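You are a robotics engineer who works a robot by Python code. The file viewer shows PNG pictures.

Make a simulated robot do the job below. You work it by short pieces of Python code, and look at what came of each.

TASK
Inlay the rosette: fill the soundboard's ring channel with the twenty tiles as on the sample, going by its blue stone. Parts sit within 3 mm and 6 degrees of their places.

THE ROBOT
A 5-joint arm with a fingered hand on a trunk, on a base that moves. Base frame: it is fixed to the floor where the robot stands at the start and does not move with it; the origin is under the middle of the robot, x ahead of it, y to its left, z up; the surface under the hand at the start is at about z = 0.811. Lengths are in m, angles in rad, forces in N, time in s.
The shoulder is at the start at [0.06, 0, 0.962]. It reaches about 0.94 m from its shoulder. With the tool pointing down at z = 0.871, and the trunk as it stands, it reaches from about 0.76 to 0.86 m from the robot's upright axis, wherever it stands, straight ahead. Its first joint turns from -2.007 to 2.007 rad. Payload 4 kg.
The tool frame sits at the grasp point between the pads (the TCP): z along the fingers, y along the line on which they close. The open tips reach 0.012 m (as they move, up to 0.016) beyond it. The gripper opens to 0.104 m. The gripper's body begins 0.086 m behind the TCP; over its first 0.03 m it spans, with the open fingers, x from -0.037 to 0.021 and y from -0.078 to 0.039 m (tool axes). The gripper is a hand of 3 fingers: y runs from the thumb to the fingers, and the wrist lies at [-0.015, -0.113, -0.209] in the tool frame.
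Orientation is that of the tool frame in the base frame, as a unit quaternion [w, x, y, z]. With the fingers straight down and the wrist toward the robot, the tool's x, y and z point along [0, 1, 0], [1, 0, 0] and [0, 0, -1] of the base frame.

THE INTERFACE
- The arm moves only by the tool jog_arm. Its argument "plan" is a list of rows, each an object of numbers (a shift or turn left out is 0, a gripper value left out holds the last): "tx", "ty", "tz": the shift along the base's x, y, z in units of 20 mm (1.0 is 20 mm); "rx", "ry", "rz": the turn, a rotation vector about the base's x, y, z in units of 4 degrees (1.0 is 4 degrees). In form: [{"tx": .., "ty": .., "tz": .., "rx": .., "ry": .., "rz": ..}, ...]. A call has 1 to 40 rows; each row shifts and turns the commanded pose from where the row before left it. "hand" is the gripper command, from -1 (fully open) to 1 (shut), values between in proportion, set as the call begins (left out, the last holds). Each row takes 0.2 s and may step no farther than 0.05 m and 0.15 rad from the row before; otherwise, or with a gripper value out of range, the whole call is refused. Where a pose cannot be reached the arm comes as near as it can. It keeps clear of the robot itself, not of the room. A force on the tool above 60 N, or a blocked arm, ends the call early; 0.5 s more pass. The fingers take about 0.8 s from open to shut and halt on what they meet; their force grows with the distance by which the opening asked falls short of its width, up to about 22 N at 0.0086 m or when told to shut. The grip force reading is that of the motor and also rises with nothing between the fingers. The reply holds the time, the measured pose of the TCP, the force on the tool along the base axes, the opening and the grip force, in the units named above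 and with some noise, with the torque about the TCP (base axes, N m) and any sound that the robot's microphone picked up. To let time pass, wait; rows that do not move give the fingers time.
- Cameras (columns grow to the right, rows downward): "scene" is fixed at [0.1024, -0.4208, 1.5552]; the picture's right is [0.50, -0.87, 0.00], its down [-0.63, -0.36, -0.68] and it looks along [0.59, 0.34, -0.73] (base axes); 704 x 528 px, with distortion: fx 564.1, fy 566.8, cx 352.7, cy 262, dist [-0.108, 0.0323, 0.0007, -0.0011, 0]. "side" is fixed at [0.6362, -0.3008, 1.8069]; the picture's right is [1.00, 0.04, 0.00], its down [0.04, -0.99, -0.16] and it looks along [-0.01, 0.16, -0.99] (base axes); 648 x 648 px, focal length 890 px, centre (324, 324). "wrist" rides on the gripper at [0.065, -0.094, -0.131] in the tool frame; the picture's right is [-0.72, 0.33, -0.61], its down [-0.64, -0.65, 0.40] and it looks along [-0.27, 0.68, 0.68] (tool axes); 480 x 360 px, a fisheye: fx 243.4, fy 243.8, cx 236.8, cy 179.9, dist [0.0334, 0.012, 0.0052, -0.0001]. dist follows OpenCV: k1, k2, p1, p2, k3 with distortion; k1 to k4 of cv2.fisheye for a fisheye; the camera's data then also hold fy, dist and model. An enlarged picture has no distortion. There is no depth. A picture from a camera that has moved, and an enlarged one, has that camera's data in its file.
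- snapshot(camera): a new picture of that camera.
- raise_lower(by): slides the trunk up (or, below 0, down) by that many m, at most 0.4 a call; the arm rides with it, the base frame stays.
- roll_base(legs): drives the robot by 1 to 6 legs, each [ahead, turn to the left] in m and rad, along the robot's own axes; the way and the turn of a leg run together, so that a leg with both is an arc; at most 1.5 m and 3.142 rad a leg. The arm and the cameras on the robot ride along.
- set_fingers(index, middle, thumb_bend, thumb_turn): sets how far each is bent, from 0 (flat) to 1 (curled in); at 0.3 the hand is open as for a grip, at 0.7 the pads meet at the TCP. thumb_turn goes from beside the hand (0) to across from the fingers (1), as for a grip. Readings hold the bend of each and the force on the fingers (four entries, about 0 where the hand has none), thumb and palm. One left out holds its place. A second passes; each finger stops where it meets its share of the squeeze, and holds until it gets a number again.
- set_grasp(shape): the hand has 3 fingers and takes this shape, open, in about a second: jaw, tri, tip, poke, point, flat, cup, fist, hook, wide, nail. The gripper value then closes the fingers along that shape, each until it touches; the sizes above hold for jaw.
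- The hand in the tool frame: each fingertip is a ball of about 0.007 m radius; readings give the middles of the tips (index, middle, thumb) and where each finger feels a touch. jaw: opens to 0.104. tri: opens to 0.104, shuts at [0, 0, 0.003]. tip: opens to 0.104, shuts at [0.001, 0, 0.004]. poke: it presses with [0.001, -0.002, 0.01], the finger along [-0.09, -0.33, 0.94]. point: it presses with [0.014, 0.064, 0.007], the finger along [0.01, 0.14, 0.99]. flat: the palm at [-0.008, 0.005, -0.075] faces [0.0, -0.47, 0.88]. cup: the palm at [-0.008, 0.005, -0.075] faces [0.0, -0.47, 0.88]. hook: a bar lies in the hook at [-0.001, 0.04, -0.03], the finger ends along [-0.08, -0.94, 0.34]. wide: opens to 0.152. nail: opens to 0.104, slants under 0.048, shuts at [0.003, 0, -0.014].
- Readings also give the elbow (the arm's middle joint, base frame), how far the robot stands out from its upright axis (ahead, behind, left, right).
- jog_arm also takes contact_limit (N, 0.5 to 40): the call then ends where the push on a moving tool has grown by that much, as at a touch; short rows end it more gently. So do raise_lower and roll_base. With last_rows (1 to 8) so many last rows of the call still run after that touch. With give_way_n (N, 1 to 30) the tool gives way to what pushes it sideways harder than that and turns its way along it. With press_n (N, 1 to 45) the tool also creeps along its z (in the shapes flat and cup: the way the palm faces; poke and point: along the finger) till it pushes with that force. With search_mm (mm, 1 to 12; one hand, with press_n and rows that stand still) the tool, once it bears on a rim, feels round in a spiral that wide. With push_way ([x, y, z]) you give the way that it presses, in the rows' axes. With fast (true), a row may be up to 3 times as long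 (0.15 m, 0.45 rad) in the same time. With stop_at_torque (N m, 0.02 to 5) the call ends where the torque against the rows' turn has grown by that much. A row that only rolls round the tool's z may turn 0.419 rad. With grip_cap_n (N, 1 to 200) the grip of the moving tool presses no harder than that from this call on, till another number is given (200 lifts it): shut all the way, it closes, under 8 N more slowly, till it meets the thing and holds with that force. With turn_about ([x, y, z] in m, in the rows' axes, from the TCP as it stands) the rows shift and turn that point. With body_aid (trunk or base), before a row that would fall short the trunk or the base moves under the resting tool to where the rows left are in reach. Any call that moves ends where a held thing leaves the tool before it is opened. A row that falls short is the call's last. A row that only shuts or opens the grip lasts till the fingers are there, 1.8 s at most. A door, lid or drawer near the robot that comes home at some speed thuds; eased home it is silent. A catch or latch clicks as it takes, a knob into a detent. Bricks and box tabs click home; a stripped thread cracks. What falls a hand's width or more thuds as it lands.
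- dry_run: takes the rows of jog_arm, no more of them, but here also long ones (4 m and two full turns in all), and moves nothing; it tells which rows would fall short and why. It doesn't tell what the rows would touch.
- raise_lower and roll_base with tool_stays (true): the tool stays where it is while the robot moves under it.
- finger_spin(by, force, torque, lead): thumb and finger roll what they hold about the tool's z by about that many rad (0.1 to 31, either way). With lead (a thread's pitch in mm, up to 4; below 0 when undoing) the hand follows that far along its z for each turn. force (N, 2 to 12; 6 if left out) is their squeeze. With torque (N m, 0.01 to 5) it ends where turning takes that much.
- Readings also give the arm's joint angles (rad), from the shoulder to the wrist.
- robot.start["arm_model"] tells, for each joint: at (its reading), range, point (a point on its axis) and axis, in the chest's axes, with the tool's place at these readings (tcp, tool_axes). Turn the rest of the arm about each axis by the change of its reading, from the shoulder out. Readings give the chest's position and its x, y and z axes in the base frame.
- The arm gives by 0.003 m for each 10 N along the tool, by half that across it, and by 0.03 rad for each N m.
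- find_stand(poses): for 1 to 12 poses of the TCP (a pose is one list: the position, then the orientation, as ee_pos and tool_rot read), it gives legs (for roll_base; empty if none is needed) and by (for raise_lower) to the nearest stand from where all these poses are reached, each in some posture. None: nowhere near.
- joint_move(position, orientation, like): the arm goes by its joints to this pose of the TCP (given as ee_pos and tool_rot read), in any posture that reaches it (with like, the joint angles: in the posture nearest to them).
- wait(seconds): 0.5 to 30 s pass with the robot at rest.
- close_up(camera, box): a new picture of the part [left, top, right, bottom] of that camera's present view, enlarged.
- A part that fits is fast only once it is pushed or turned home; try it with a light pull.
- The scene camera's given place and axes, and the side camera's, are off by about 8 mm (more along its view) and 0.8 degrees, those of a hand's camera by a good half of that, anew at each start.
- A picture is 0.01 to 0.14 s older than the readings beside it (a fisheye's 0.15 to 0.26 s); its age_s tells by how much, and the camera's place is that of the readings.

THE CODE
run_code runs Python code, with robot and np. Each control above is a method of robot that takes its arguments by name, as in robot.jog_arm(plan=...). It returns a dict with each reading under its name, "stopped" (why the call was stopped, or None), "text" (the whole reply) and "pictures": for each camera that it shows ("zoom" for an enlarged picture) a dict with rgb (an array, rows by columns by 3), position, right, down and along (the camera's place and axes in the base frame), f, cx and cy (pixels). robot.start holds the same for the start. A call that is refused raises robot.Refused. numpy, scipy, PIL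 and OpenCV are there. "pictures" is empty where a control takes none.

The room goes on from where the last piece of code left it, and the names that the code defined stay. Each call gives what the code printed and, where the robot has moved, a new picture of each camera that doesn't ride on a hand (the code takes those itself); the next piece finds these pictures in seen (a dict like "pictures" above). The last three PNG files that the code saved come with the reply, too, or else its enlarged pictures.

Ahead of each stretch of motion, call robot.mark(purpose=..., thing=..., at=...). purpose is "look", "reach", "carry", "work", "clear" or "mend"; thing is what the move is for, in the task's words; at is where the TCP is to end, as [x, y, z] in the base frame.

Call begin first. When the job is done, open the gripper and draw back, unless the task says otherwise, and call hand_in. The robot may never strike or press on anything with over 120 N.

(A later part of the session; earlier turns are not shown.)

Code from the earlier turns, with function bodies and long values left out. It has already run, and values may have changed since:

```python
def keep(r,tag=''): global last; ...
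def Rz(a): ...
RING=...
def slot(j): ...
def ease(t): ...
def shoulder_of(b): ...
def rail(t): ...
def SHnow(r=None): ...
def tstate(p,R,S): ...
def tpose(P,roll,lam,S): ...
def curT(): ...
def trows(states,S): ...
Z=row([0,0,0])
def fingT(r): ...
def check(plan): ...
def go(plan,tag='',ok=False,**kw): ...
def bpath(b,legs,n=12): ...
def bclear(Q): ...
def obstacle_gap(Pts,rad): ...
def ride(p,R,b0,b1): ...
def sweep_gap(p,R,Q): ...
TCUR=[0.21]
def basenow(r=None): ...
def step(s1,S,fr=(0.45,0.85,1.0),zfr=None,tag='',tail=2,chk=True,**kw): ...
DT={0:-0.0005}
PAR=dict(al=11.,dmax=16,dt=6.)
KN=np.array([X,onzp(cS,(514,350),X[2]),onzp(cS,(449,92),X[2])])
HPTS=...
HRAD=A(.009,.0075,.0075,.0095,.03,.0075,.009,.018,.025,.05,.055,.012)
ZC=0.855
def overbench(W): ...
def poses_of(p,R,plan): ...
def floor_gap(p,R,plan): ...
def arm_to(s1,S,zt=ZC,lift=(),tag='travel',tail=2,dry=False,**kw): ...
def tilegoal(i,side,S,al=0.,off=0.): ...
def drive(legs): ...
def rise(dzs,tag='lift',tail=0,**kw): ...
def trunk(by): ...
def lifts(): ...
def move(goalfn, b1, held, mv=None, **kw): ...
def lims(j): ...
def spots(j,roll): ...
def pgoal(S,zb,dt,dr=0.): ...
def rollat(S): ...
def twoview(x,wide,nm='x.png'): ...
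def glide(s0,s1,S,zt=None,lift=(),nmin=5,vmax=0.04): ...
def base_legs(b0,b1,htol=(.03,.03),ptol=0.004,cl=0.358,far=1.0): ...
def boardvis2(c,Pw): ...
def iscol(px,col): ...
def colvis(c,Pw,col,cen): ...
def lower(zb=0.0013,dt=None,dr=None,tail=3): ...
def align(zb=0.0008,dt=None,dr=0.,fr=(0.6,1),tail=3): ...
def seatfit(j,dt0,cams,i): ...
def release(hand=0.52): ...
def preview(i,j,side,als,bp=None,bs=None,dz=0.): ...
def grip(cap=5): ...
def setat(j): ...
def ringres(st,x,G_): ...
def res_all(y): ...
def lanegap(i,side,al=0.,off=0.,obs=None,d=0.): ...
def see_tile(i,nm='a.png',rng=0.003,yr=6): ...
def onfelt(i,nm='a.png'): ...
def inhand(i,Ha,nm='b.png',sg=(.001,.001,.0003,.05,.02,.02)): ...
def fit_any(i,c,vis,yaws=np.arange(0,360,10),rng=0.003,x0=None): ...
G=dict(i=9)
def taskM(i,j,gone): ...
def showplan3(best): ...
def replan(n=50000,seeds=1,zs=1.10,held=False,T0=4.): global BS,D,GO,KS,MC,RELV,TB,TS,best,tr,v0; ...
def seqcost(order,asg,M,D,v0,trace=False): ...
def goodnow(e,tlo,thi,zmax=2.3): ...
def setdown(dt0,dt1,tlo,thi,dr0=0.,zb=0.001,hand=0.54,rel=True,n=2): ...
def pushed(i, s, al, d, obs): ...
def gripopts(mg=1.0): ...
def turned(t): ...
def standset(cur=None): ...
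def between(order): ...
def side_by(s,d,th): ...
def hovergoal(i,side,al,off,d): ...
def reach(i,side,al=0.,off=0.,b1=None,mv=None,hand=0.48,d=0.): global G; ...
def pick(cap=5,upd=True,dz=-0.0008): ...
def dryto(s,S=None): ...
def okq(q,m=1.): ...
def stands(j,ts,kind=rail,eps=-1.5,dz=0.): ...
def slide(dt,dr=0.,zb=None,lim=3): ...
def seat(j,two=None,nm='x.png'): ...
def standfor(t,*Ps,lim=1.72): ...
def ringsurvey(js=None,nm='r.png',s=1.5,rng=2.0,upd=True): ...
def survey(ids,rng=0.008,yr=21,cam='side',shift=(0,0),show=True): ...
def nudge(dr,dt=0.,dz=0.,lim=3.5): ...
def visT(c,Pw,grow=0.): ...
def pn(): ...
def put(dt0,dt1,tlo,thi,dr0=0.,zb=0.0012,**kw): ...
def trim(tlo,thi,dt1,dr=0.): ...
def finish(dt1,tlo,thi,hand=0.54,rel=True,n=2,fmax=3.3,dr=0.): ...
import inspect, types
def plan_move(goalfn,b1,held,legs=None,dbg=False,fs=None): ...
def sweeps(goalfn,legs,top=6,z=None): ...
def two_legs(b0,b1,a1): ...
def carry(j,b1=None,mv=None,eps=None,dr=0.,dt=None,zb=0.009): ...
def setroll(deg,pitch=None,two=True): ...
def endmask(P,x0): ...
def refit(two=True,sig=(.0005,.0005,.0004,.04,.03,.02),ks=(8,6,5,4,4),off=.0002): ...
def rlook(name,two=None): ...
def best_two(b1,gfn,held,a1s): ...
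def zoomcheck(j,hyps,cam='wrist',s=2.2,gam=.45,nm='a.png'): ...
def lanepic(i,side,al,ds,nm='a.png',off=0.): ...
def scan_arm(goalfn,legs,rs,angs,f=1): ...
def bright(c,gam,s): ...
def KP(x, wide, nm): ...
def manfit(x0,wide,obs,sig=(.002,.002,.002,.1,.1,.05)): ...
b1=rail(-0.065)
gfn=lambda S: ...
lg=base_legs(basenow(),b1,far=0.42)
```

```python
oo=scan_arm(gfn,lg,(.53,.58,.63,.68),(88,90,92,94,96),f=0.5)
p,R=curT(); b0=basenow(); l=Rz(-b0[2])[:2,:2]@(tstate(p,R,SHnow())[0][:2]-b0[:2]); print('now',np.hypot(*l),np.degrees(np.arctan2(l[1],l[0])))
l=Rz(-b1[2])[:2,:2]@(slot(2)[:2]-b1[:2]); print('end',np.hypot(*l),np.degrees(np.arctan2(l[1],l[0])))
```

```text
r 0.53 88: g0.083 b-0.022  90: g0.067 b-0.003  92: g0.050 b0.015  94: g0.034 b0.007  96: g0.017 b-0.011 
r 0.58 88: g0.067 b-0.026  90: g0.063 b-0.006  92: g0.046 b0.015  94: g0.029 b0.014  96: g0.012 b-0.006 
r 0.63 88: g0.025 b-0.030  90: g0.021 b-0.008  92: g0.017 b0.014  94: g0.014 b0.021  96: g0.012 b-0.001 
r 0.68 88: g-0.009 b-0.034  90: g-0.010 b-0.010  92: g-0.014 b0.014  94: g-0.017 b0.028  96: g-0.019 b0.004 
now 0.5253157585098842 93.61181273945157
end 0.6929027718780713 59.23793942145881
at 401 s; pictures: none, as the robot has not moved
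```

```python
robot.mark(purpose='carry',thing='green tile',at=G['at'])
p,R=curT(); dz=ZC-tstate(p,R,SHnow())[0][2]
lA=np.array([lg[0],lg[1]*0.6]); Q=bpath(basenow(),lA,8); W=sweep_gap(p+[0,0,dz],R,Q)[1]
gs=[round(sweep_gap(p+[0,0,dz],R,Q[[0,k]])[0],3) for k in (0,1,2,4,8)]; print(gs,[round(obstacle_gap(a+HPTS@B.T,HRAD),3) for a,B in [ride(p+[0,0,dz],R,Q[0],q) for q in Q]],overbench(W).round(3))
assert overbench(W).min()>0.02
rise([dz*a for a in(.15,.3,.35,.2)]); drive(lA)
lg=base_legs(basenow(),b1,far=0.42); print(lg); mv=plan_move(gfn,None,True,legs=lg,dbg=True)
```

```text
[np.float64(0.038), np.float64(0.038), np.float64(0.038), np.float64(0.038), np.float64(0.038)] [np.float64(0.038), np.float64(0.065), np.float64(0.091), np.float64(0.117), np.float64(0.144), np.float64(0.171), np.float64(0.199), np.float64(0.224), np.float64(0.248), np.float64(0.241), np.float64(0.222), np.float64(0.204), np.float64(0.187), np.float64(0.171), np.float64(0.157), np.float64(0.145), np.float64(0.133)] [0.153 0.158 0.161 0.165 0.153 0.122 0.092 0.061 0.03  0.047 0.063 0.079 0.094 0.108 0.12  0.111 0.097]
lift t 402.1 rows 4 F [0.0, 0.2, 1.0] ff [5.1, 0.0, 5.4] w 0.016  
drive 3.5 s [ 0.0993 -0.4872 -0.8676] off [0.8 0.7 0.3] ff [5.8, 5.9] 
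[[0.2096 0.5582]]
0.5 [ 0.5  -0.17  0.86] -0.08 0.124 0.06 0.134 0.053
legs [[0.21, 0.558]] end [ 0.271 -0.602 -0.309] arm before 0.05 after 0.34 gap 0.124 over bench 0.060 from [ 0.5  -0.17] to [ 0.45 -0.12] roll [-0.09 -0.08 -0.05] rows 5 12 ik [-1.11  0.88  1.51  0.09  0.05  0.56  0.  ]
at 406 s; pictures: scene, side
```

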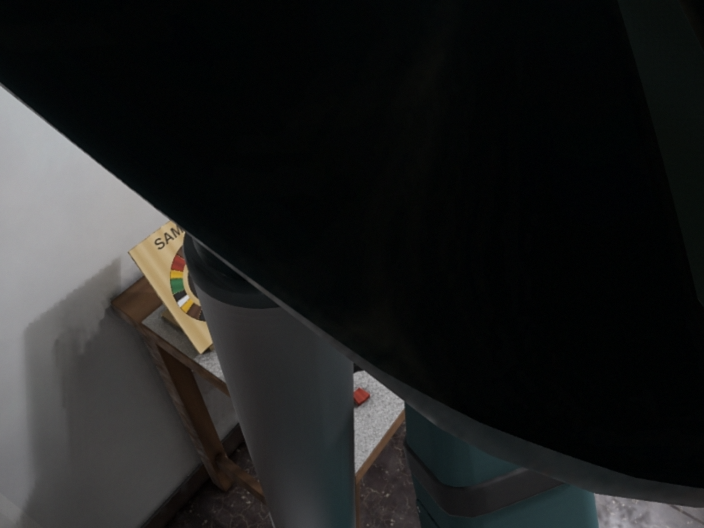

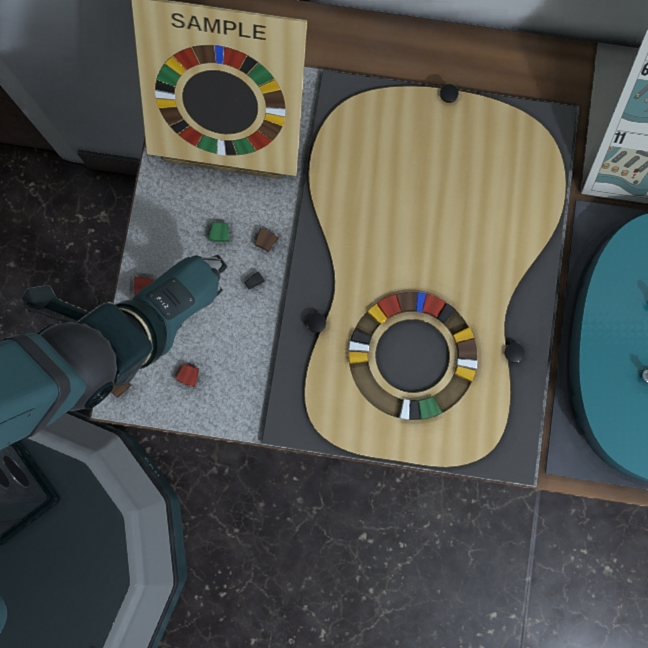

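```python
G['two']=True
carry(2,b1,mv,eps=-1.5,dt=-0.0002,dr=0.010); TCUR[0]=-0.065
```

```text
swing rows 5 gap 0.134 floor 0.032
swing t 407.2 rows 5 F [0.1, -0.7, 0.3] ff [5.8, 0.0, 5.8] w 0.0167  
drive 2.4 s [ 0.2706 -0.6029 -0.314 ] off [-0.7 -0.7 -0.3] ff [5.6, 5.8] 
   travel rows 12 gap 0.053 floor 0.008
travel t 412.5 rows 14 F [-1.0, 0.2, 0.0] ff [5.4, 0.0, 5.5] w 0.0164  
   mot 4.9 I [2.8, 14.4, -14.5] T [3.5, -16.9, -14.4] touch [[1.1, 9.8, -13.0], None, [1.9, -11.4, -13.7]]
   hover2 fit (98, 0.35) dx [-0.3 -1.7  3.1  0.9 -1.1  0.8] reading-located [-0.4 -1.3  0.9]
   held ([-0.04, -2.4, -17.08], [0.7, -6.1, 7.3]) {'inl': 42, 'n': [39, 3], 'off': [[0.04, 0.11]], 'bias': [-0.5, -0.8], 'sd': [0.29, 0.12, 0.27, 0.4, 1.17, 1.04]}
    {'rad': 10.56, 'tan': -0.45, 'yaw': -1.9, 'roll': -4.5, 'pitch': -1.0, 'z': [9.1, 9.0, 10.4, 11.0]}
   spots [-0.41 -0.41 -0.58] ik [-1.12  0.88  1.54  0.05  0.    0.55  0.  ]
at 413 s; pictures: scene, side, x.png
```

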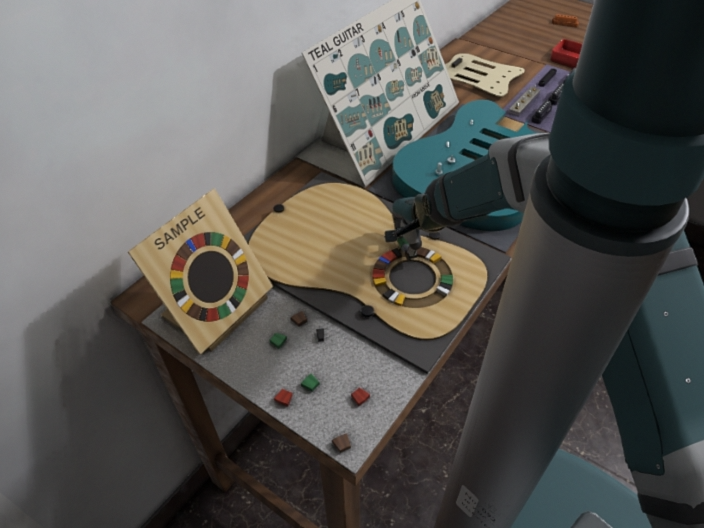

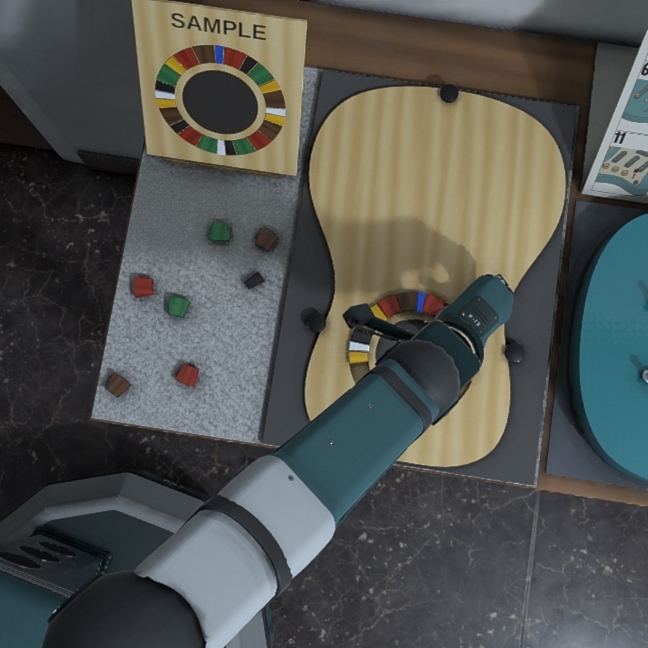

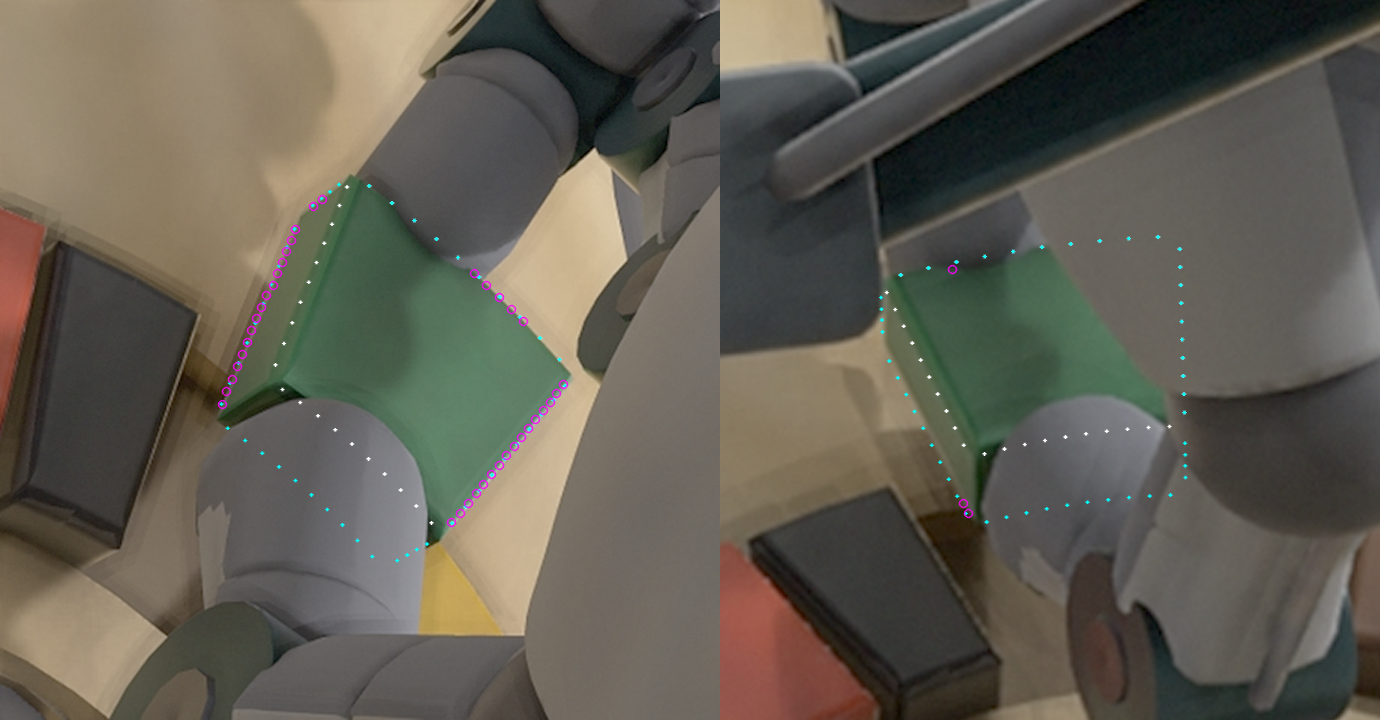

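```python
G['two']=False
lower(zb=0.0012,dt=-0.0002,dr=0.0095)
```

```text
step [-1.17 -0.4  -7.61] [ 2.52 -0.  ]
lower t 413.9 rows 6 F [0.2, -0.3, 0.1] ff [5.4, 0.0, 5.6] w 0.0164  
   mot 5.1 I [2.8, 14.4, -14.5] T [3.5, -16.9, -14.4] touch [[2.1, 9.4, -12.3], None, [2.3, -10.8, -14.1]]
   low2 fit (95, 0.43) dx [-0.8 -0.9  3.1 -0.4 -1.3 -0.2] reading-located [ 0.6 -1.1 -0.3]
   held ([-0.16, -2.41, -17.09], [0.5, -4.4, 6.3]) {'inl': 26, 'n': [27], 'off': [], 'bias': [-0.3], 'sd': [0.3, 0.13, 0.27, 0.46, 1.22, 1.07]}
    {'rad': 9.42, 'tan': 0.16, 'yaw': 0.4, 'roll': -4.0, 'pitch': -1.1, 'z': [1.3, 1.2, 2.4, 3.0]}
at 414 s; pictures: scene, side, x.png
```

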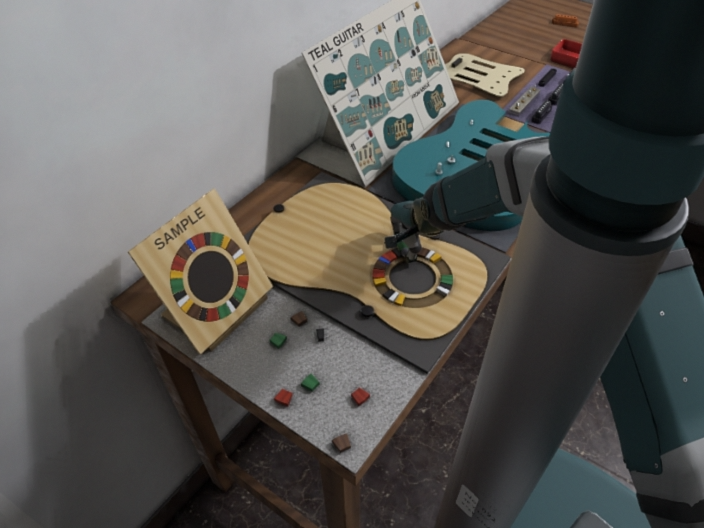

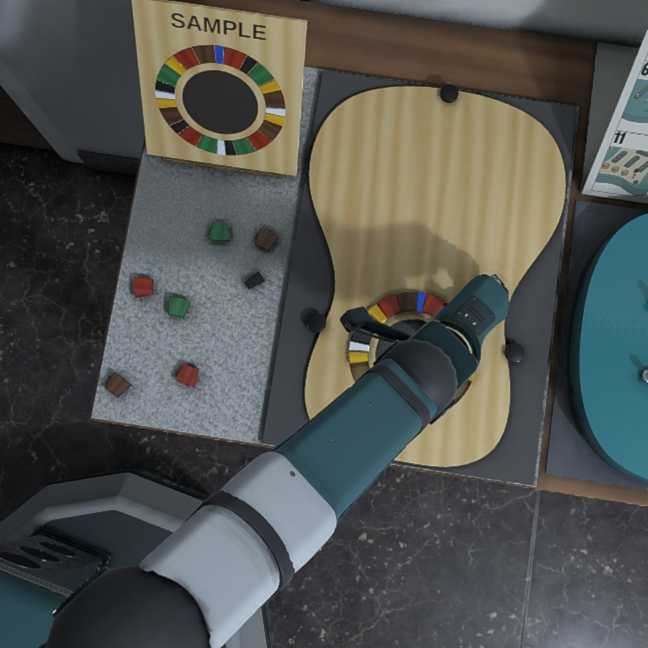

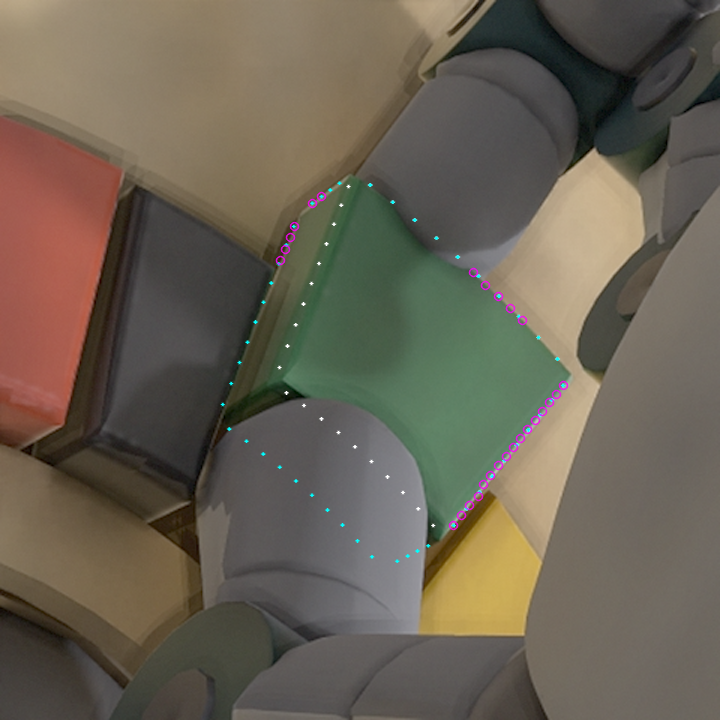

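```python
def wedge(dt,dr=0.,zb=0.0011,lim=3.5,stepmm=2.5):
    S=SHnow(); e=G['e']; t0,r0=e['tan']/1000,e['rad']/1000; n=max(2,int(np.ceil(np.hypot(dt-t0,dr-r0)*1000/stepmm))); s0=tstate(*curT(),S)
    sts=[s0]+[pgoal(S,zb,t0+(dt-t0)*k/n,r0+(dr-r0)*k/n) for k in range(1,n+1)]; plan,_=trows(sts,S); check(plan)
    r=go(plan+[Z]*3,'wedge',ok=True,contact_limit=lim); fingT(r); print('   mean force',r.get('mean force'),r['stopped'] or ''); return rlook('wg%d'%G['j'])
wedge(0.0001,0.0001)
```

```text
wedge t 415.5 rows 7 F [1.1, -0.9, -0.3] ff [5.0, 0.0, 5.0] w 0.0161  
   mot 4.9 I [2.5, 14.2, -13.5] T [0.6, -15.7, -14.8] touch [[1.6, 11.1, -11.7], None, [1.2, -10.8, -13.9]]
   mean force [0.0, -0.02, 0.05] 
   wg2 fit (96, 0.33) dx [-0.4  0.5  0.6 -0.3 -0.8 -0.5] reading-located [-0.7 -0.5 -0.8]
   held ([-0.52, -2.54, -17.14], [1.4, -4.7, 1.0]) {'inl': 23, 'n': [23], 'off': [], 'bias': [0.2], 'sd': [0.3, 0.11, 0.27, 0.44, 1.36, 0.84]}
    {'rad': 0.88, 'tan': -0.32, 'yaw': 5.8, 'roll': -4.1, 'pitch': -0.2, 'z': [1.2, 1.4, 2.6, 3.0]}
at 416 s; pictures: scene, side, x.png
```

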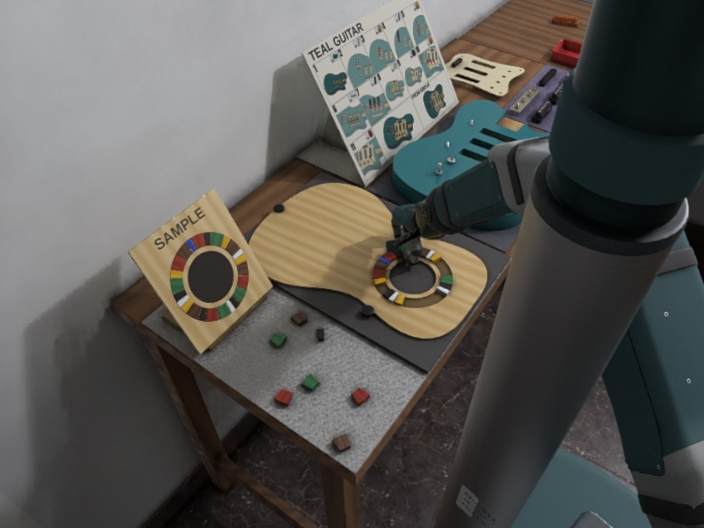

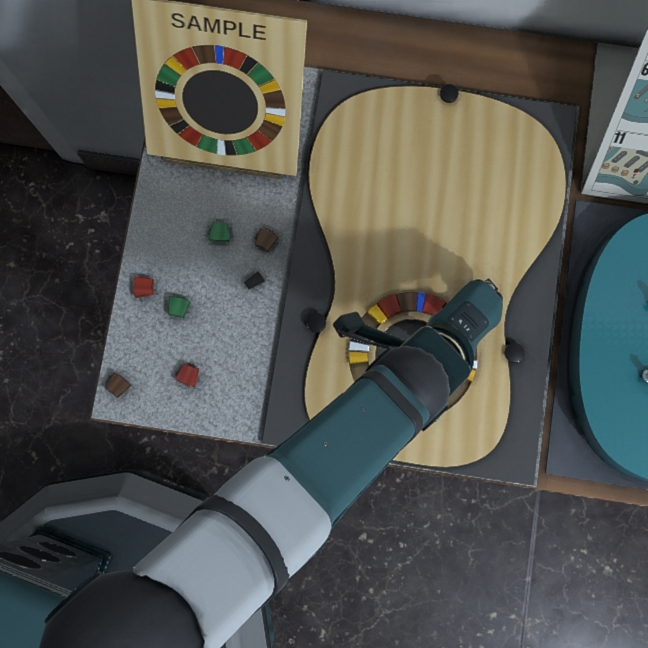

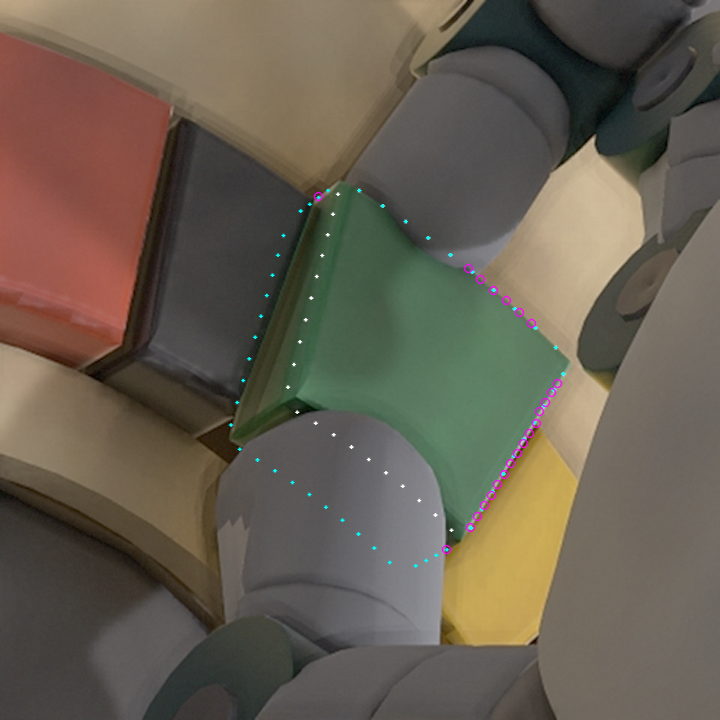

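```python
wedge(-0.0002,0.00015,zb=0.0012,stepmm=0.3)
```

```text
wedge t 416.9 rows 6 F [-0.5, 1.0, 1.3] ff [5.9, 0.1, 7.3] w 0.0162  
   mot 5.1 I [2.5, 14.2, -13.5] T [2.0, -16.2, -14.9] touch [[2.9, 10.3, -12.3], None, [1.0, -12.3, -11.7]]
   mean force [1.01, 0.2, 2.72] 
   wg2 fit (97, 0.37) dx [-1.4  0.6  2.9 -0.2 -2.3 -0.4] reading-located [-0.  -1.2 -0.4]
   held ([-0.37, -2.26, -17.21], [2.1, -4.8, 3.1]) {'inl': 20, 'n': [22], 'off': [], 'bias': [0.7], 'sd': [0.3, 0.11, 0.27, 0.44, 1.56, 0.94]}
    {'rad': 0.24, 'tan': 0.29, 'yaw': -2.4, 'roll': -0.1, 'pitch': 0.9, 'z': [1.1, 1.4, 1.4, 1.1]}
at 417 s; pictures: scene, side, x.png
```

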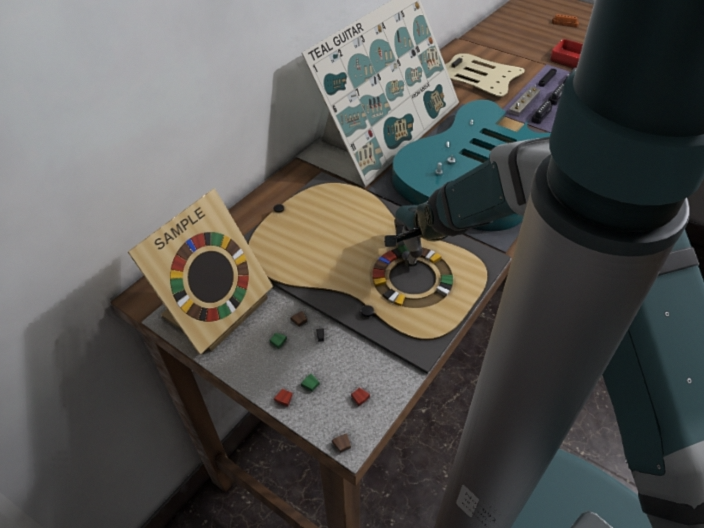

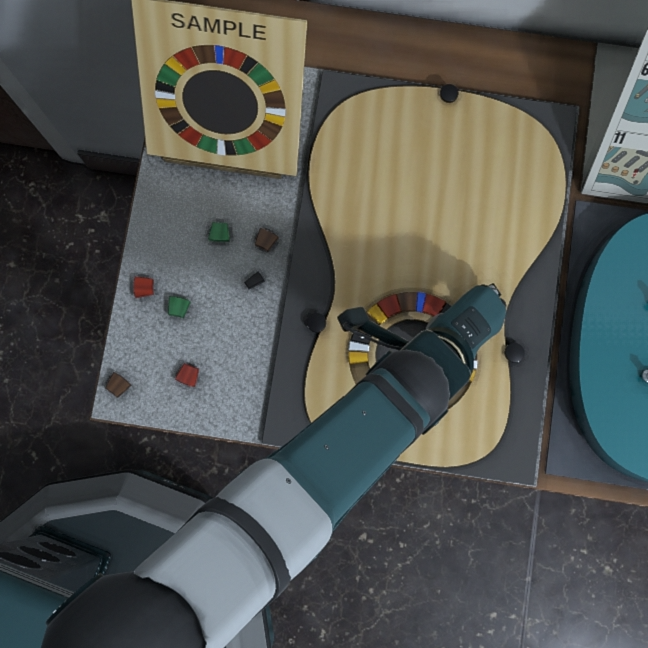

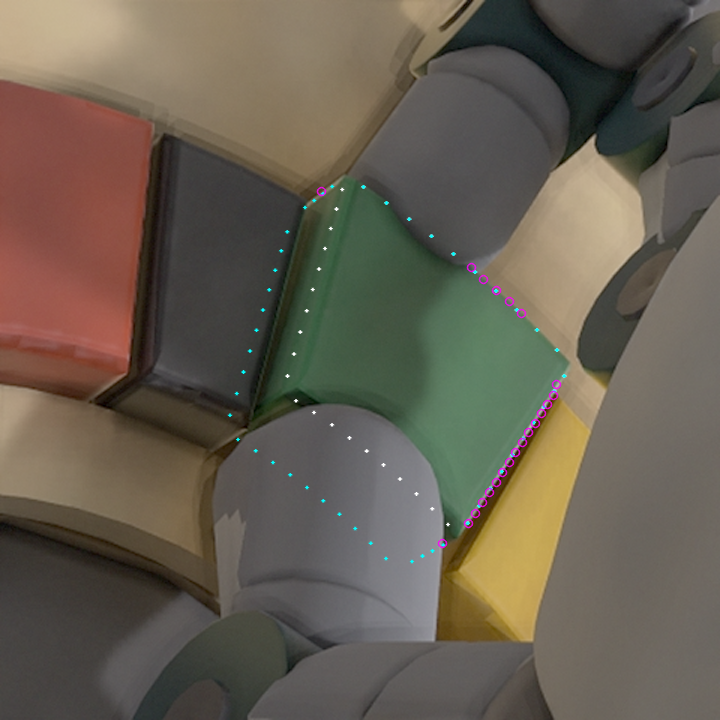

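```python
release(0.54)
```

```text
open t 418.3 rows 3 F [0.2, 0.8, 2.4] ff [1.7, 0.0, 0.7] w 0.0252  
   mot 0.1 I [2.9, 18.9, -12.8] T [0.8, -21.1, -15.3] touch [[5.8, 15.5, -5.5], None, [-4.1, -19.5, -7.9]]
   open2 fit (97, 0.35) dx [-1.5  0.5  2.8 -0.2 -2.4 -0.4] reading-located [ 0.1 -1.2 -0.4]
   seated? {'rad': -0.38, 'tan': 0.14, 'yaw': 0.3, 'roll': 0.3, 'pitch': -0.3, 'z': [-2.2, -2.3, -2.4, -2.3]} {'inl': 15, 'n': [16], 'off': [], 'bias': [0.1], 'sd': [1.48, 0.61, 1.44, 2.31, 2.87, 5.93]}
at 418 s; pictures: scene, side, x.png
```

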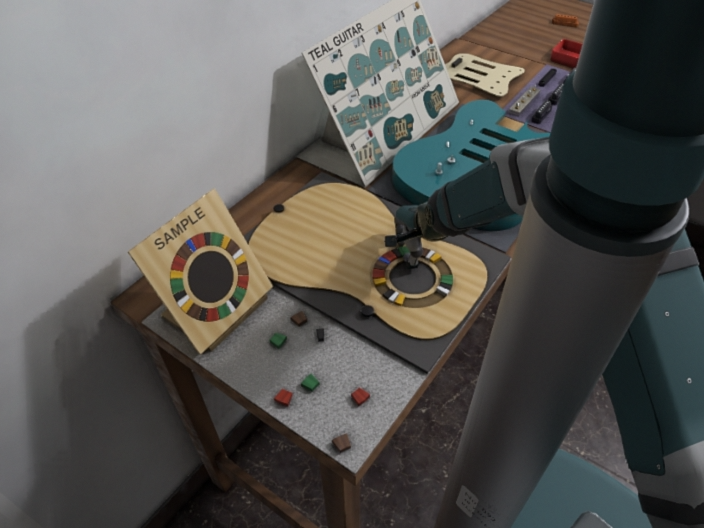

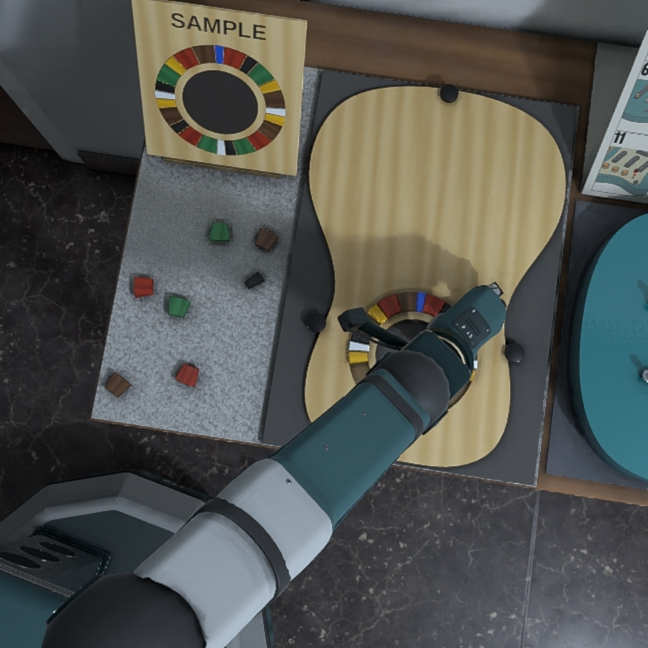

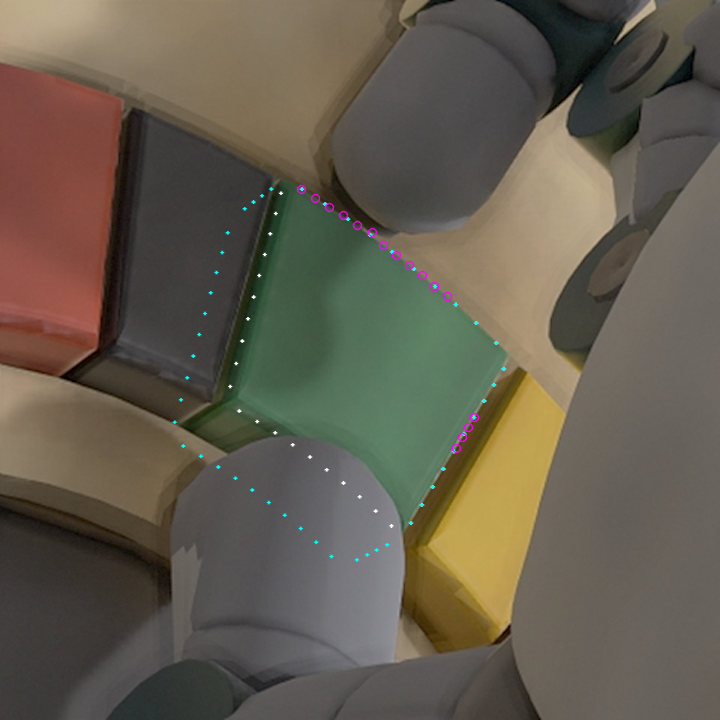

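```python
DT[1]=0.0003; DT[3]=-0.0005; DT[4]=-0.0002
replan(n=40000,seeds=3)
b=basenow(); print(b)
preview(11,13,1,(10,15,20),None,rail(-0.21)); preview(3,11,1,(-5,0,5)); preview(19,12,0,(0,5,10),rail(-0.24),rail(-0.06))
```

```text
[61.8, 61.8, 61.8, 61.8]
cost 61.8 moves 6 dist 4.20
 tile 11 brown  slot 13 s1 al  15 off  0.0 sw   0  t -0.07C tau    9F  -> t -0.21  tau   10  
 tile 19 black  slot 12 s0 al   5 off  0.0 sw   0  t -0.21  tau    8   -> t -0.06  tau   14F 
 tile  3 red    slot 11 s1 al   0 off  0.0 sw   0  t -0.06  tau   -3   -> t -0.06  tau   -3  
 tile  6 green  slot 16 s0 al   0 off  0.0 sw   0  t -0.06  tau   -5   -> t  0.84T tau  -12  
 tile  5 green  slot 10 s1 al   5 off  0.0 sw   0  t  0.15  tau   -2   -> t  0.15  tau   -4  
 tile  8 brown  slot  6 s0 al  10 off  0.0 sw   0  t  0.15  tau    8   -> t -0.75  tau   15  
 tile  1 red    slot  7 s1 al   0 off  0.0 sw   0  t -0.75  tau   -6   -> t  0.66T tau   -7  
[ 0.2707 -0.603  -0.3134]
al 10 tau  13.2 ok [-1.78, 0.89, 1.58, 1.37, -2.78, 0.54] tau   6.1 ok [-1.32, 0.77, 1.76, -0.07, 0.18, 0.5] {}
al 15 tau   8.5 ok [-1.77, 0.87, 1.61, 1.35, -2.9, 0.54] tau   2.3 ok [-1.33, 0.77, 1.75, -0.05, 0.07, 0.5] {}
al 20 tau   4.1 NO [-1.76, 0.86, 1.63, 1.33, -3.02, 0.53] tau  -1.5 ok [-1.33, 0.78, 1.74, -0.05, -0.04, 0.5] {}
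al -5 tau  -0.2 ok [-1.51, 0.54, 2.36, -0.43, -0.0, 0.33] tau   0.7 ok [-1.12, 0.64, 2.03, -0.2, 0.03, 0.43] {}
al 0 tau  -3.9 ok [-1.51, 0.54, 2.36, -0.43, -0.1, 0.34] tau  -3.0 ok [-1.13, 0.64, 2.03, -0.2, -0.08, 0.43] {}
al 5 tau  -7.5 ok [-1.52, 0.54, 2.36, -0.43, -0.21, 0.33] tau  -6.8 ok [-1.14, 0.64, 2.03, -0.21, -0.18, 0.43] {}
al 0 tau  10.1 ok [-1.61, 0.78, 1.82, -0.15, 0.28, 0.49] tau  15.4 ok [-1.2, 1.29, 0.73, 1.84, -2.72, 0.68] {}
al 5 tau   6.1 ok [-1.61, 0.78, 1.8, -0.12, 0.18, 0.49] tau  10.7 ok [-1.19, 1.25, 0.8, 1.79, -2.84, 0.67] {}
al 10 tau   2.3 ok [-1.62, 0.78, 1.79, -0.1, 0.07, 0.49] tau   6.3 ok [-1.19, 1.22, 0.85, 1.76, -2.96, 0.66] {}
at 418 s; pictures: none, as the robot has not moved
```

```python
reach(11,1,al=15,hand=0.47)
print(last['joint angles'])
```

```text
travel rows 41 gap 0.056 floor 0.007
Traceback (most recent call last):
  File "code213", line 7, in reach
    move(hovergoal(i,side,al,off,d),b1,False,mv,hand=hand)
    ~~~~^^^^^^^^^^^^^^^^^^^^^^^^^^^^^^^^^^^^^^^^^^^^^^^^^^
  File "code176", line 74, in move
    return arm_to(sT,S,zt=None if near else ZC,lift=lifts(),**kw)
  File "code176", line 23, in arm_to
    g=plan_gap(p,R,plan); print('   %s rows %d gap %.3f floor %.3f'%(tag,len(plan),g,fg)); check(plan)
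                                                                                           ~~~~~^^^^^^
  File "code113", line 16, in check
    t=robot.dry_run(plan=plan)['text']
      ~~~~~~~~~~~~~^^^^^^^^^^^
Refused: the rows must be a list of 1 to 40 entries
at 418 s; pictures: none, as the robot has not moved
```

```python
def ease2(k,N):
    if N<=12: return ease(k/N)
    v=np.minimum(1,np.minimum(np.arange(1,N+1),np.arange(N,0,-1))/4.); return np.r_[0,np.cumsum(v)/v.sum()]
GL_SRC=inspect.getsource(glide).replace('s=ease(k/N)','s=ease2(k,N)'); assert 'ease2' in GL_SRC; exec(GL_SRC)
S=SHnow(); pl=arm_to(hovergoal(11,1,15,0,0)(S),S,lift=lifts(),dry=True); print(len(pl))
assert len(pl)<=38
reach(11,1,al=15,hand=0.47)
print(last['joint angles'])
```

```text
travel rows 33 gap 0.056 floor 0.007
33
   travel rows 33 gap 0.056 floor 0.007
travel t 425.4 rows 35 F [-0.4, -0.1, 0.1] ff [0.0, 0.1, 0.0] w 0.0277  
   hover11 fit (136, 0.26) dx [ 1.   0.1  1.1  4.  -0.8  2. ] reading-located [ 1.   2.2 -0.7]
   tile 11 moved [ 0.95 -0.31] -0.8 [35, 35] [35]
   pin err along 4.61 across -0.44 z 16.48 [-0.34 -0.09]
   tau 8.6 lanes {} ik [-1.77  0.87  1.61  1.35 -2.9   0.54 -0.  ]
[-1.768, 0.836, 0.0, 1.623, 0.0, 1.368, -2.899]
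at 425 s; pictures: scene, side, a.png
```

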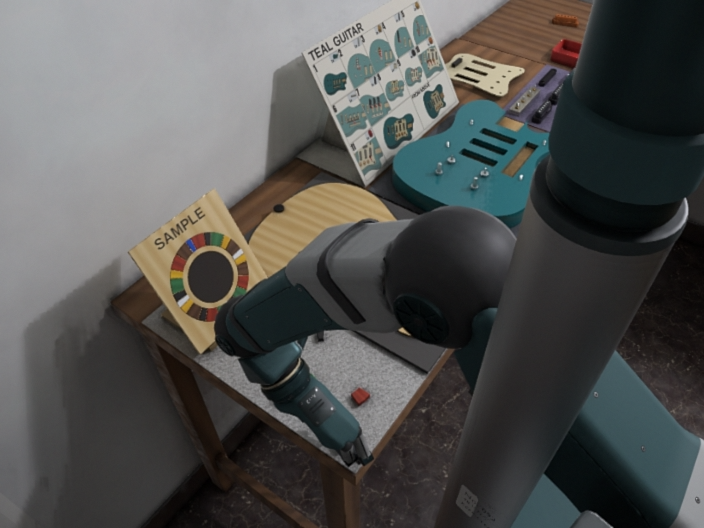

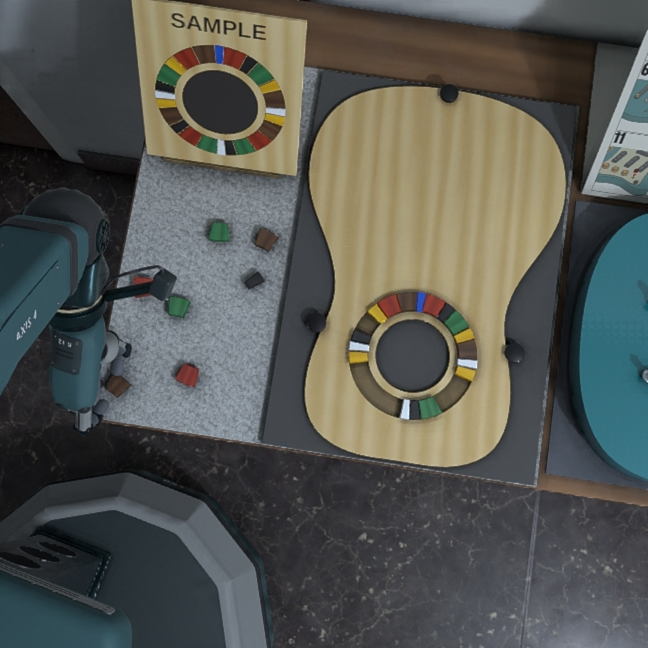

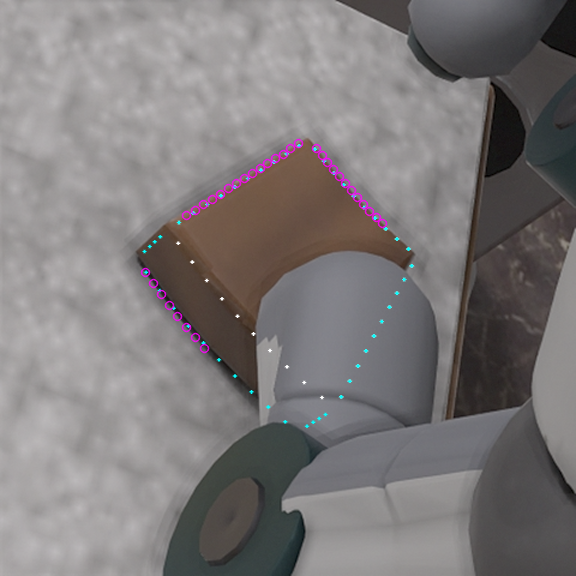

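```python
_step=step
def step(s1,S,fr=(0.45,0.85,1.0),zfr=None,tag='',tail=2,chk=True,**kw):
    if tag=='down' and np.linalg.norm((s1[0]-tstate(*curT(),S)[0])[:2])>0.003: fr,zfr=(0.55,0.9,1,1,1),(0.1,0.25,0.55,0.85,1)
    return _step(s1,S,fr=fr,zfr=zfr,tag=tag,tail=tail,chk=chk,**kw)
ringsurvey(upd=False)
setat(13); pick()
stands(13,(-0.30,-0.27,-0.24,-0.21,-0.18,-0.12,-0.065))
```

```text
tan 0:+0.1 1:-0.3 2:-0.5 3:+0.1 4:-0.5 5:-0.9 8:-0.0 9:-0.1 14:+1.5 15:+0.3 17:-1.9 18:-1.4 19:-0.9
   step [  2.77   3.95 -16.64] [-0.63 -0.03]
down t 426.7 rows 5 F [-0.7, -0.1, -0.5] ff [0.0, 0.0, 0.0] w 0.0277  
press t 427.5 rows 3 F [-0.7, 1.2, 3.8] ff [0.1, 0.0, 4.0] w 0.0278  
   mot 0.1 I [1.5, 20.9, -13.0] T [1.2, -22.4, -14.5] touch [None, None, [-2.9, -24.6, -8.2]]
   down11 fit (121, 0.2) dx [ 1.1  1.2  2.4  2.6 -1.3  1.3] reading-located [ 2.1  2.3 -1.2]
   pin err along -1.08 across 0.07 z -1.35 [0.39 0.19]
shut t 429.3 rows 3 F [0.9, 0.9, 4.3] ff [5.0, 0.0, 8.9] w 0.0166  
   mot 4.9 I [3.3, 15.4, -12.6] T [1.8, -17.2, -15.9] touch [[3.7, 9.5, -14.1], None, [-0.5, -14.2, -11.1]]
   shut11 fit (124, 0.21) dx [ 0.4  0.8  1.9  2.5 -1.5  1.4] reading-located [ 2.   2.3 -1.1]
   on felt ([3.59, -2.36, -16.3], [14.1, 1.5, -174.9]) [44, 44, 44, 44] [46]
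lift t 430.6 rows 6 F [-0.2, 0.0, -0.6] ff [3.2, 0.0, 3.4] w 0.017  
   mot 2.7 I [3.3, 15.4, -12.6] T [2.3, -17.9, -14.9] touch [[3.8, 10.2, -12.8], None, [2.1, -11.9, -13.8]]
   lift11 fit (147, 0.27) dx [ 0.5 -1.4  0.2  3.6 -0.1  2. ] reading-located [ 2.4  2.  -1.4]
   held ([3.56, -2.61, -15.94], [16.3, 2.3, -174.0]) [44, 45] [45]
t -0.30 tau 3.6 roll 6.8 ok [-1.43  0.83  1.63  0.01  0.11  0.53]
t -0.27 tau 5.6 roll 4.8 ok [-1.39  0.81  1.67 -0.02  0.16  0.52]
t -0.24 tau 7.6 roll 2.8 ok [-1.35  0.8   1.72 -0.06  0.22  0.51]
t -0.21 tau 9.6 roll 0.8 ok [-1.31  0.77  1.77 -0.1   0.27  0.5 ]
t -0.18 tau 11.7 roll -1.3 ok [-1.27  0.75  1.83 -0.14  0.33  0.48]
t -0.12 tau 16.2 roll -5.7 ok [-1.2   0.7   1.96 -0.24  0.44  0.45]
t -0.07 tau 20.6 roll -10.2 ok [-1.12  0.66  2.08 -0.35  0.55  0.42]
at 431 s; pictures: scene, side, r.png, y.png
```

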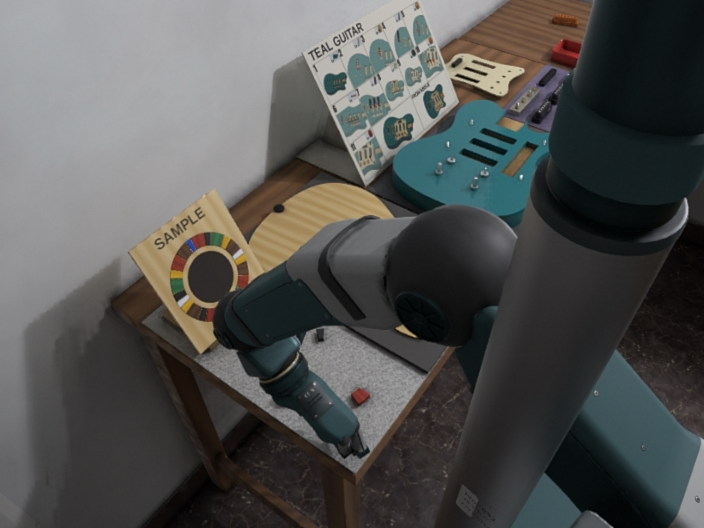

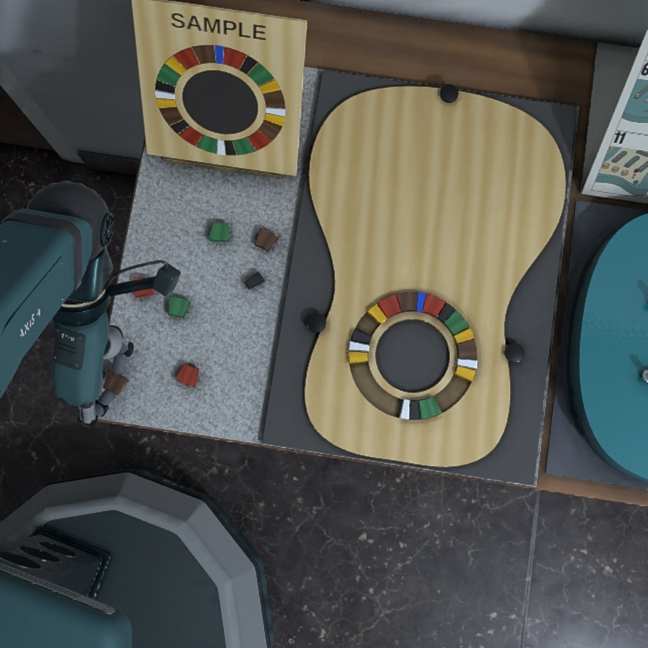

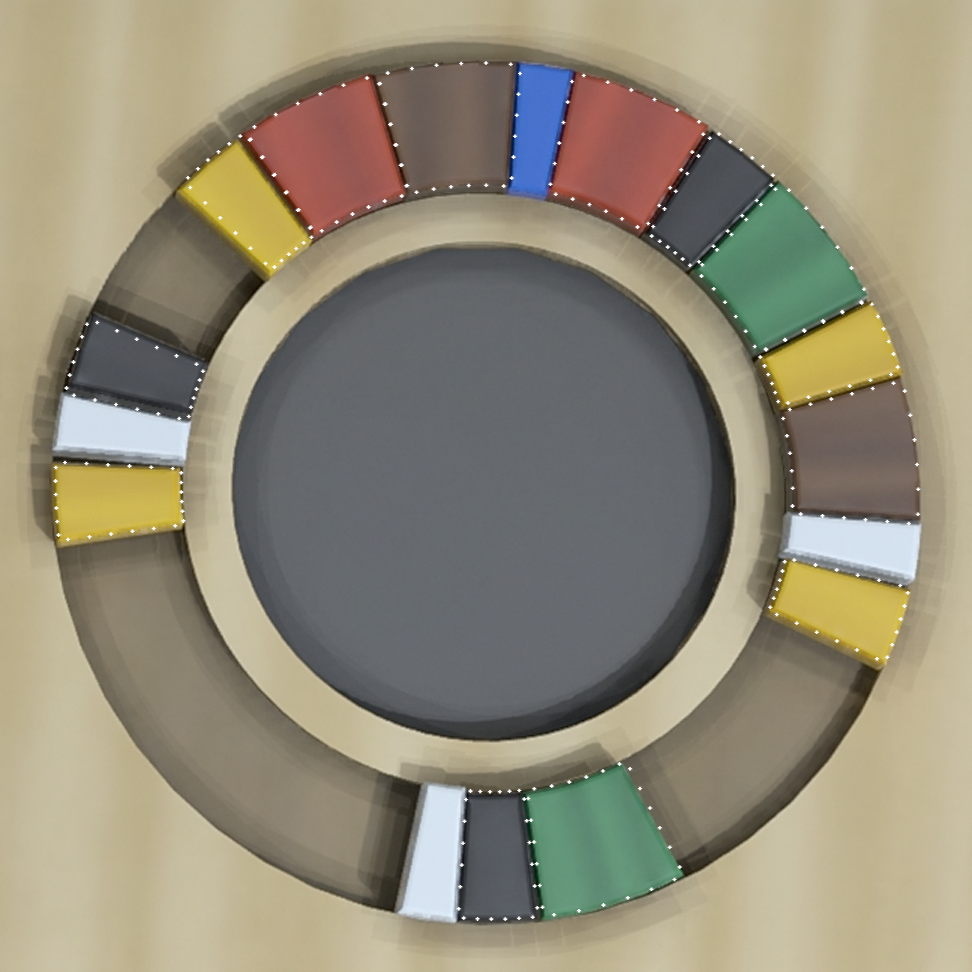

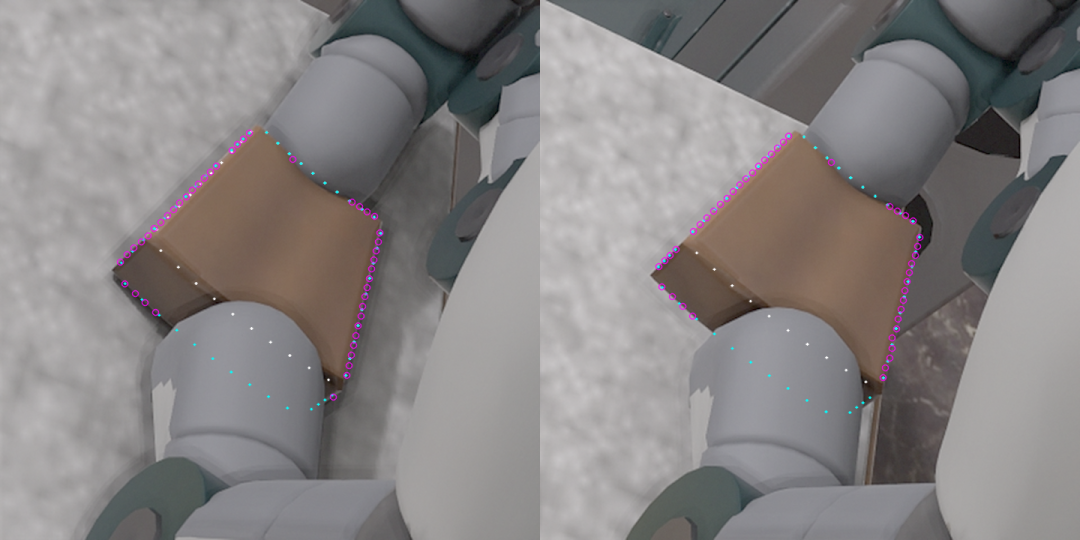

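```python
b1=rail(-0.225); G['j']=13; G['eps']=np.radians(-1.5); print(lims(13),spots(13,2)); gfn=lambda S:pgoal(S,0.009,0.003)
lg=base_legs(basenow(),b1,far=0.42); print(lg, bclear(bpath(basenow(),lg,4))[0].round(3)); mv=plan_move(gfn,None,True,legs=lg,dbg=True)
S1=shoulder_of(b1); S1[2]=SHnow()[2]; pg,Rg=tpose(*pgoal(S1,0.001,0),S1); X=pg+HPTS@Rg.T; print('knob dist',(np.hypot(*(X[:,:2]-KN[0,:2]).T)-HRAD-.011).round(3)[:8],(X[:,2]-HRAD-RING['z']).round(4)[:8])
preview(19,12,0,(0,5,8),b1,rail(-0.06))
```

```text
(0.00077, None, -0.00103, 0.00247) (np.float64(0.0024096830779669906), np.float64(-0.0004903169220330092), 9)
[[-0.1554 -0.3742]] [0.362 0.361 0.36  0.361 0.361]
0.34 [ 0.65 -0.09  0.86] -0.18 0.111 0.093 0.093 0.152
legs [[-0.155, -0.374]] end [ 0.135 -0.529 -0.688] arm before 0.28 after 0.00 gap 0.111 over bench 0.093 from [ 0.65 -0.09] to [ 0.67 -0.19] roll [ 2.89 -0.18 -0.18] rows 30 3 ik [-1.3   0.75  1.77 -0.06  0.18  0.5   0.  ]
knob dist [0.055 0.067 0.076 0.085 0.058 0.052 0.053 0.051] [-0.0002  0.0026  0.0042  0.0196  0.0442  0.003   0.0043  0.031 ]
al 0 tau  11.2 ok [-1.59, 0.78, 1.83, -0.16, 0.31, 0.48] tau  15.4 ok [-1.2, 1.29, 0.73, 1.84, -2.72, 0.68] {}
al 5 tau   7.2 ok [-1.6, 0.78, 1.81, -0.13, 0.21, 0.49] tau  10.7 ok [-1.19, 1.25, 0.8, 1.79, -2.84, 0.67] {}
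al 8 tau   4.9 ok [-1.6, 0.78, 1.8, -0.12, 0.14, 0.49] tau   8.0 ok [-1.19, 1.23, 0.83, 1.77, -2.91, 0.67] {}
at 431 s; pictures: none, as the robot has not moved
```

```python
G['two']=True
carry(13,b1,mv,eps=-1.5,dt=0.003); TCUR[0]=-0.225
```

```text
swing rows 30 gap 0.093 floor 0.014
swing t 436.9 rows 30 F [0.0, 0.5, 0.6] ff [3.1, 0.0, 3.2] w 0.017  
drive 2.0 s [ 0.1343 -0.5258 -0.6987] off [-1.1  3.  -0.6] ff [3.1, 3.0] 
   travel rows 3 gap 0.149 floor 9.000
travel t 440.0 rows 5 F [0.3, 0.5, 0.1] ff [3.1, 0.0, 3.1] w 0.017  
   mot 2.9 I [3.3, 15.4, -12.6] T [1.6, -17.4, -16.6] touch [[2.5, 10.1, -12.6], None, [1.3, -10.8, -14.0]]
   hover13 fit (76, 0.32) dx [-2.3 -0.9  0.6  1.3 -1.  -0.8] reading-located [-0.8 -0.7 -0.2]
   held ([3.7, -2.55, -15.87], [17.9, 3.6, -174.5]) {'inl': 38, 'n': [39, 1], 'off': [[0.04, 0.01]], 'bias': [-0.7, -0.2], 'sd': [0.23, 0.05, 0.26, 0.24, 0.82, 0.47]}
    {'rad': 0.24, 'tan': 3.02, 'yaw': 0.7, 'roll': 5.3, 'pitch': -1.1, 'z': [11.9, 11.2, 9.6, 9.7]}
   spots [   2.44   -0.46 9000.  ] ik [-1.31  0.77  1.77 -0.09  0.26  0.5   0.  ]
at 440 s; pictures: scene, side, x.png
```

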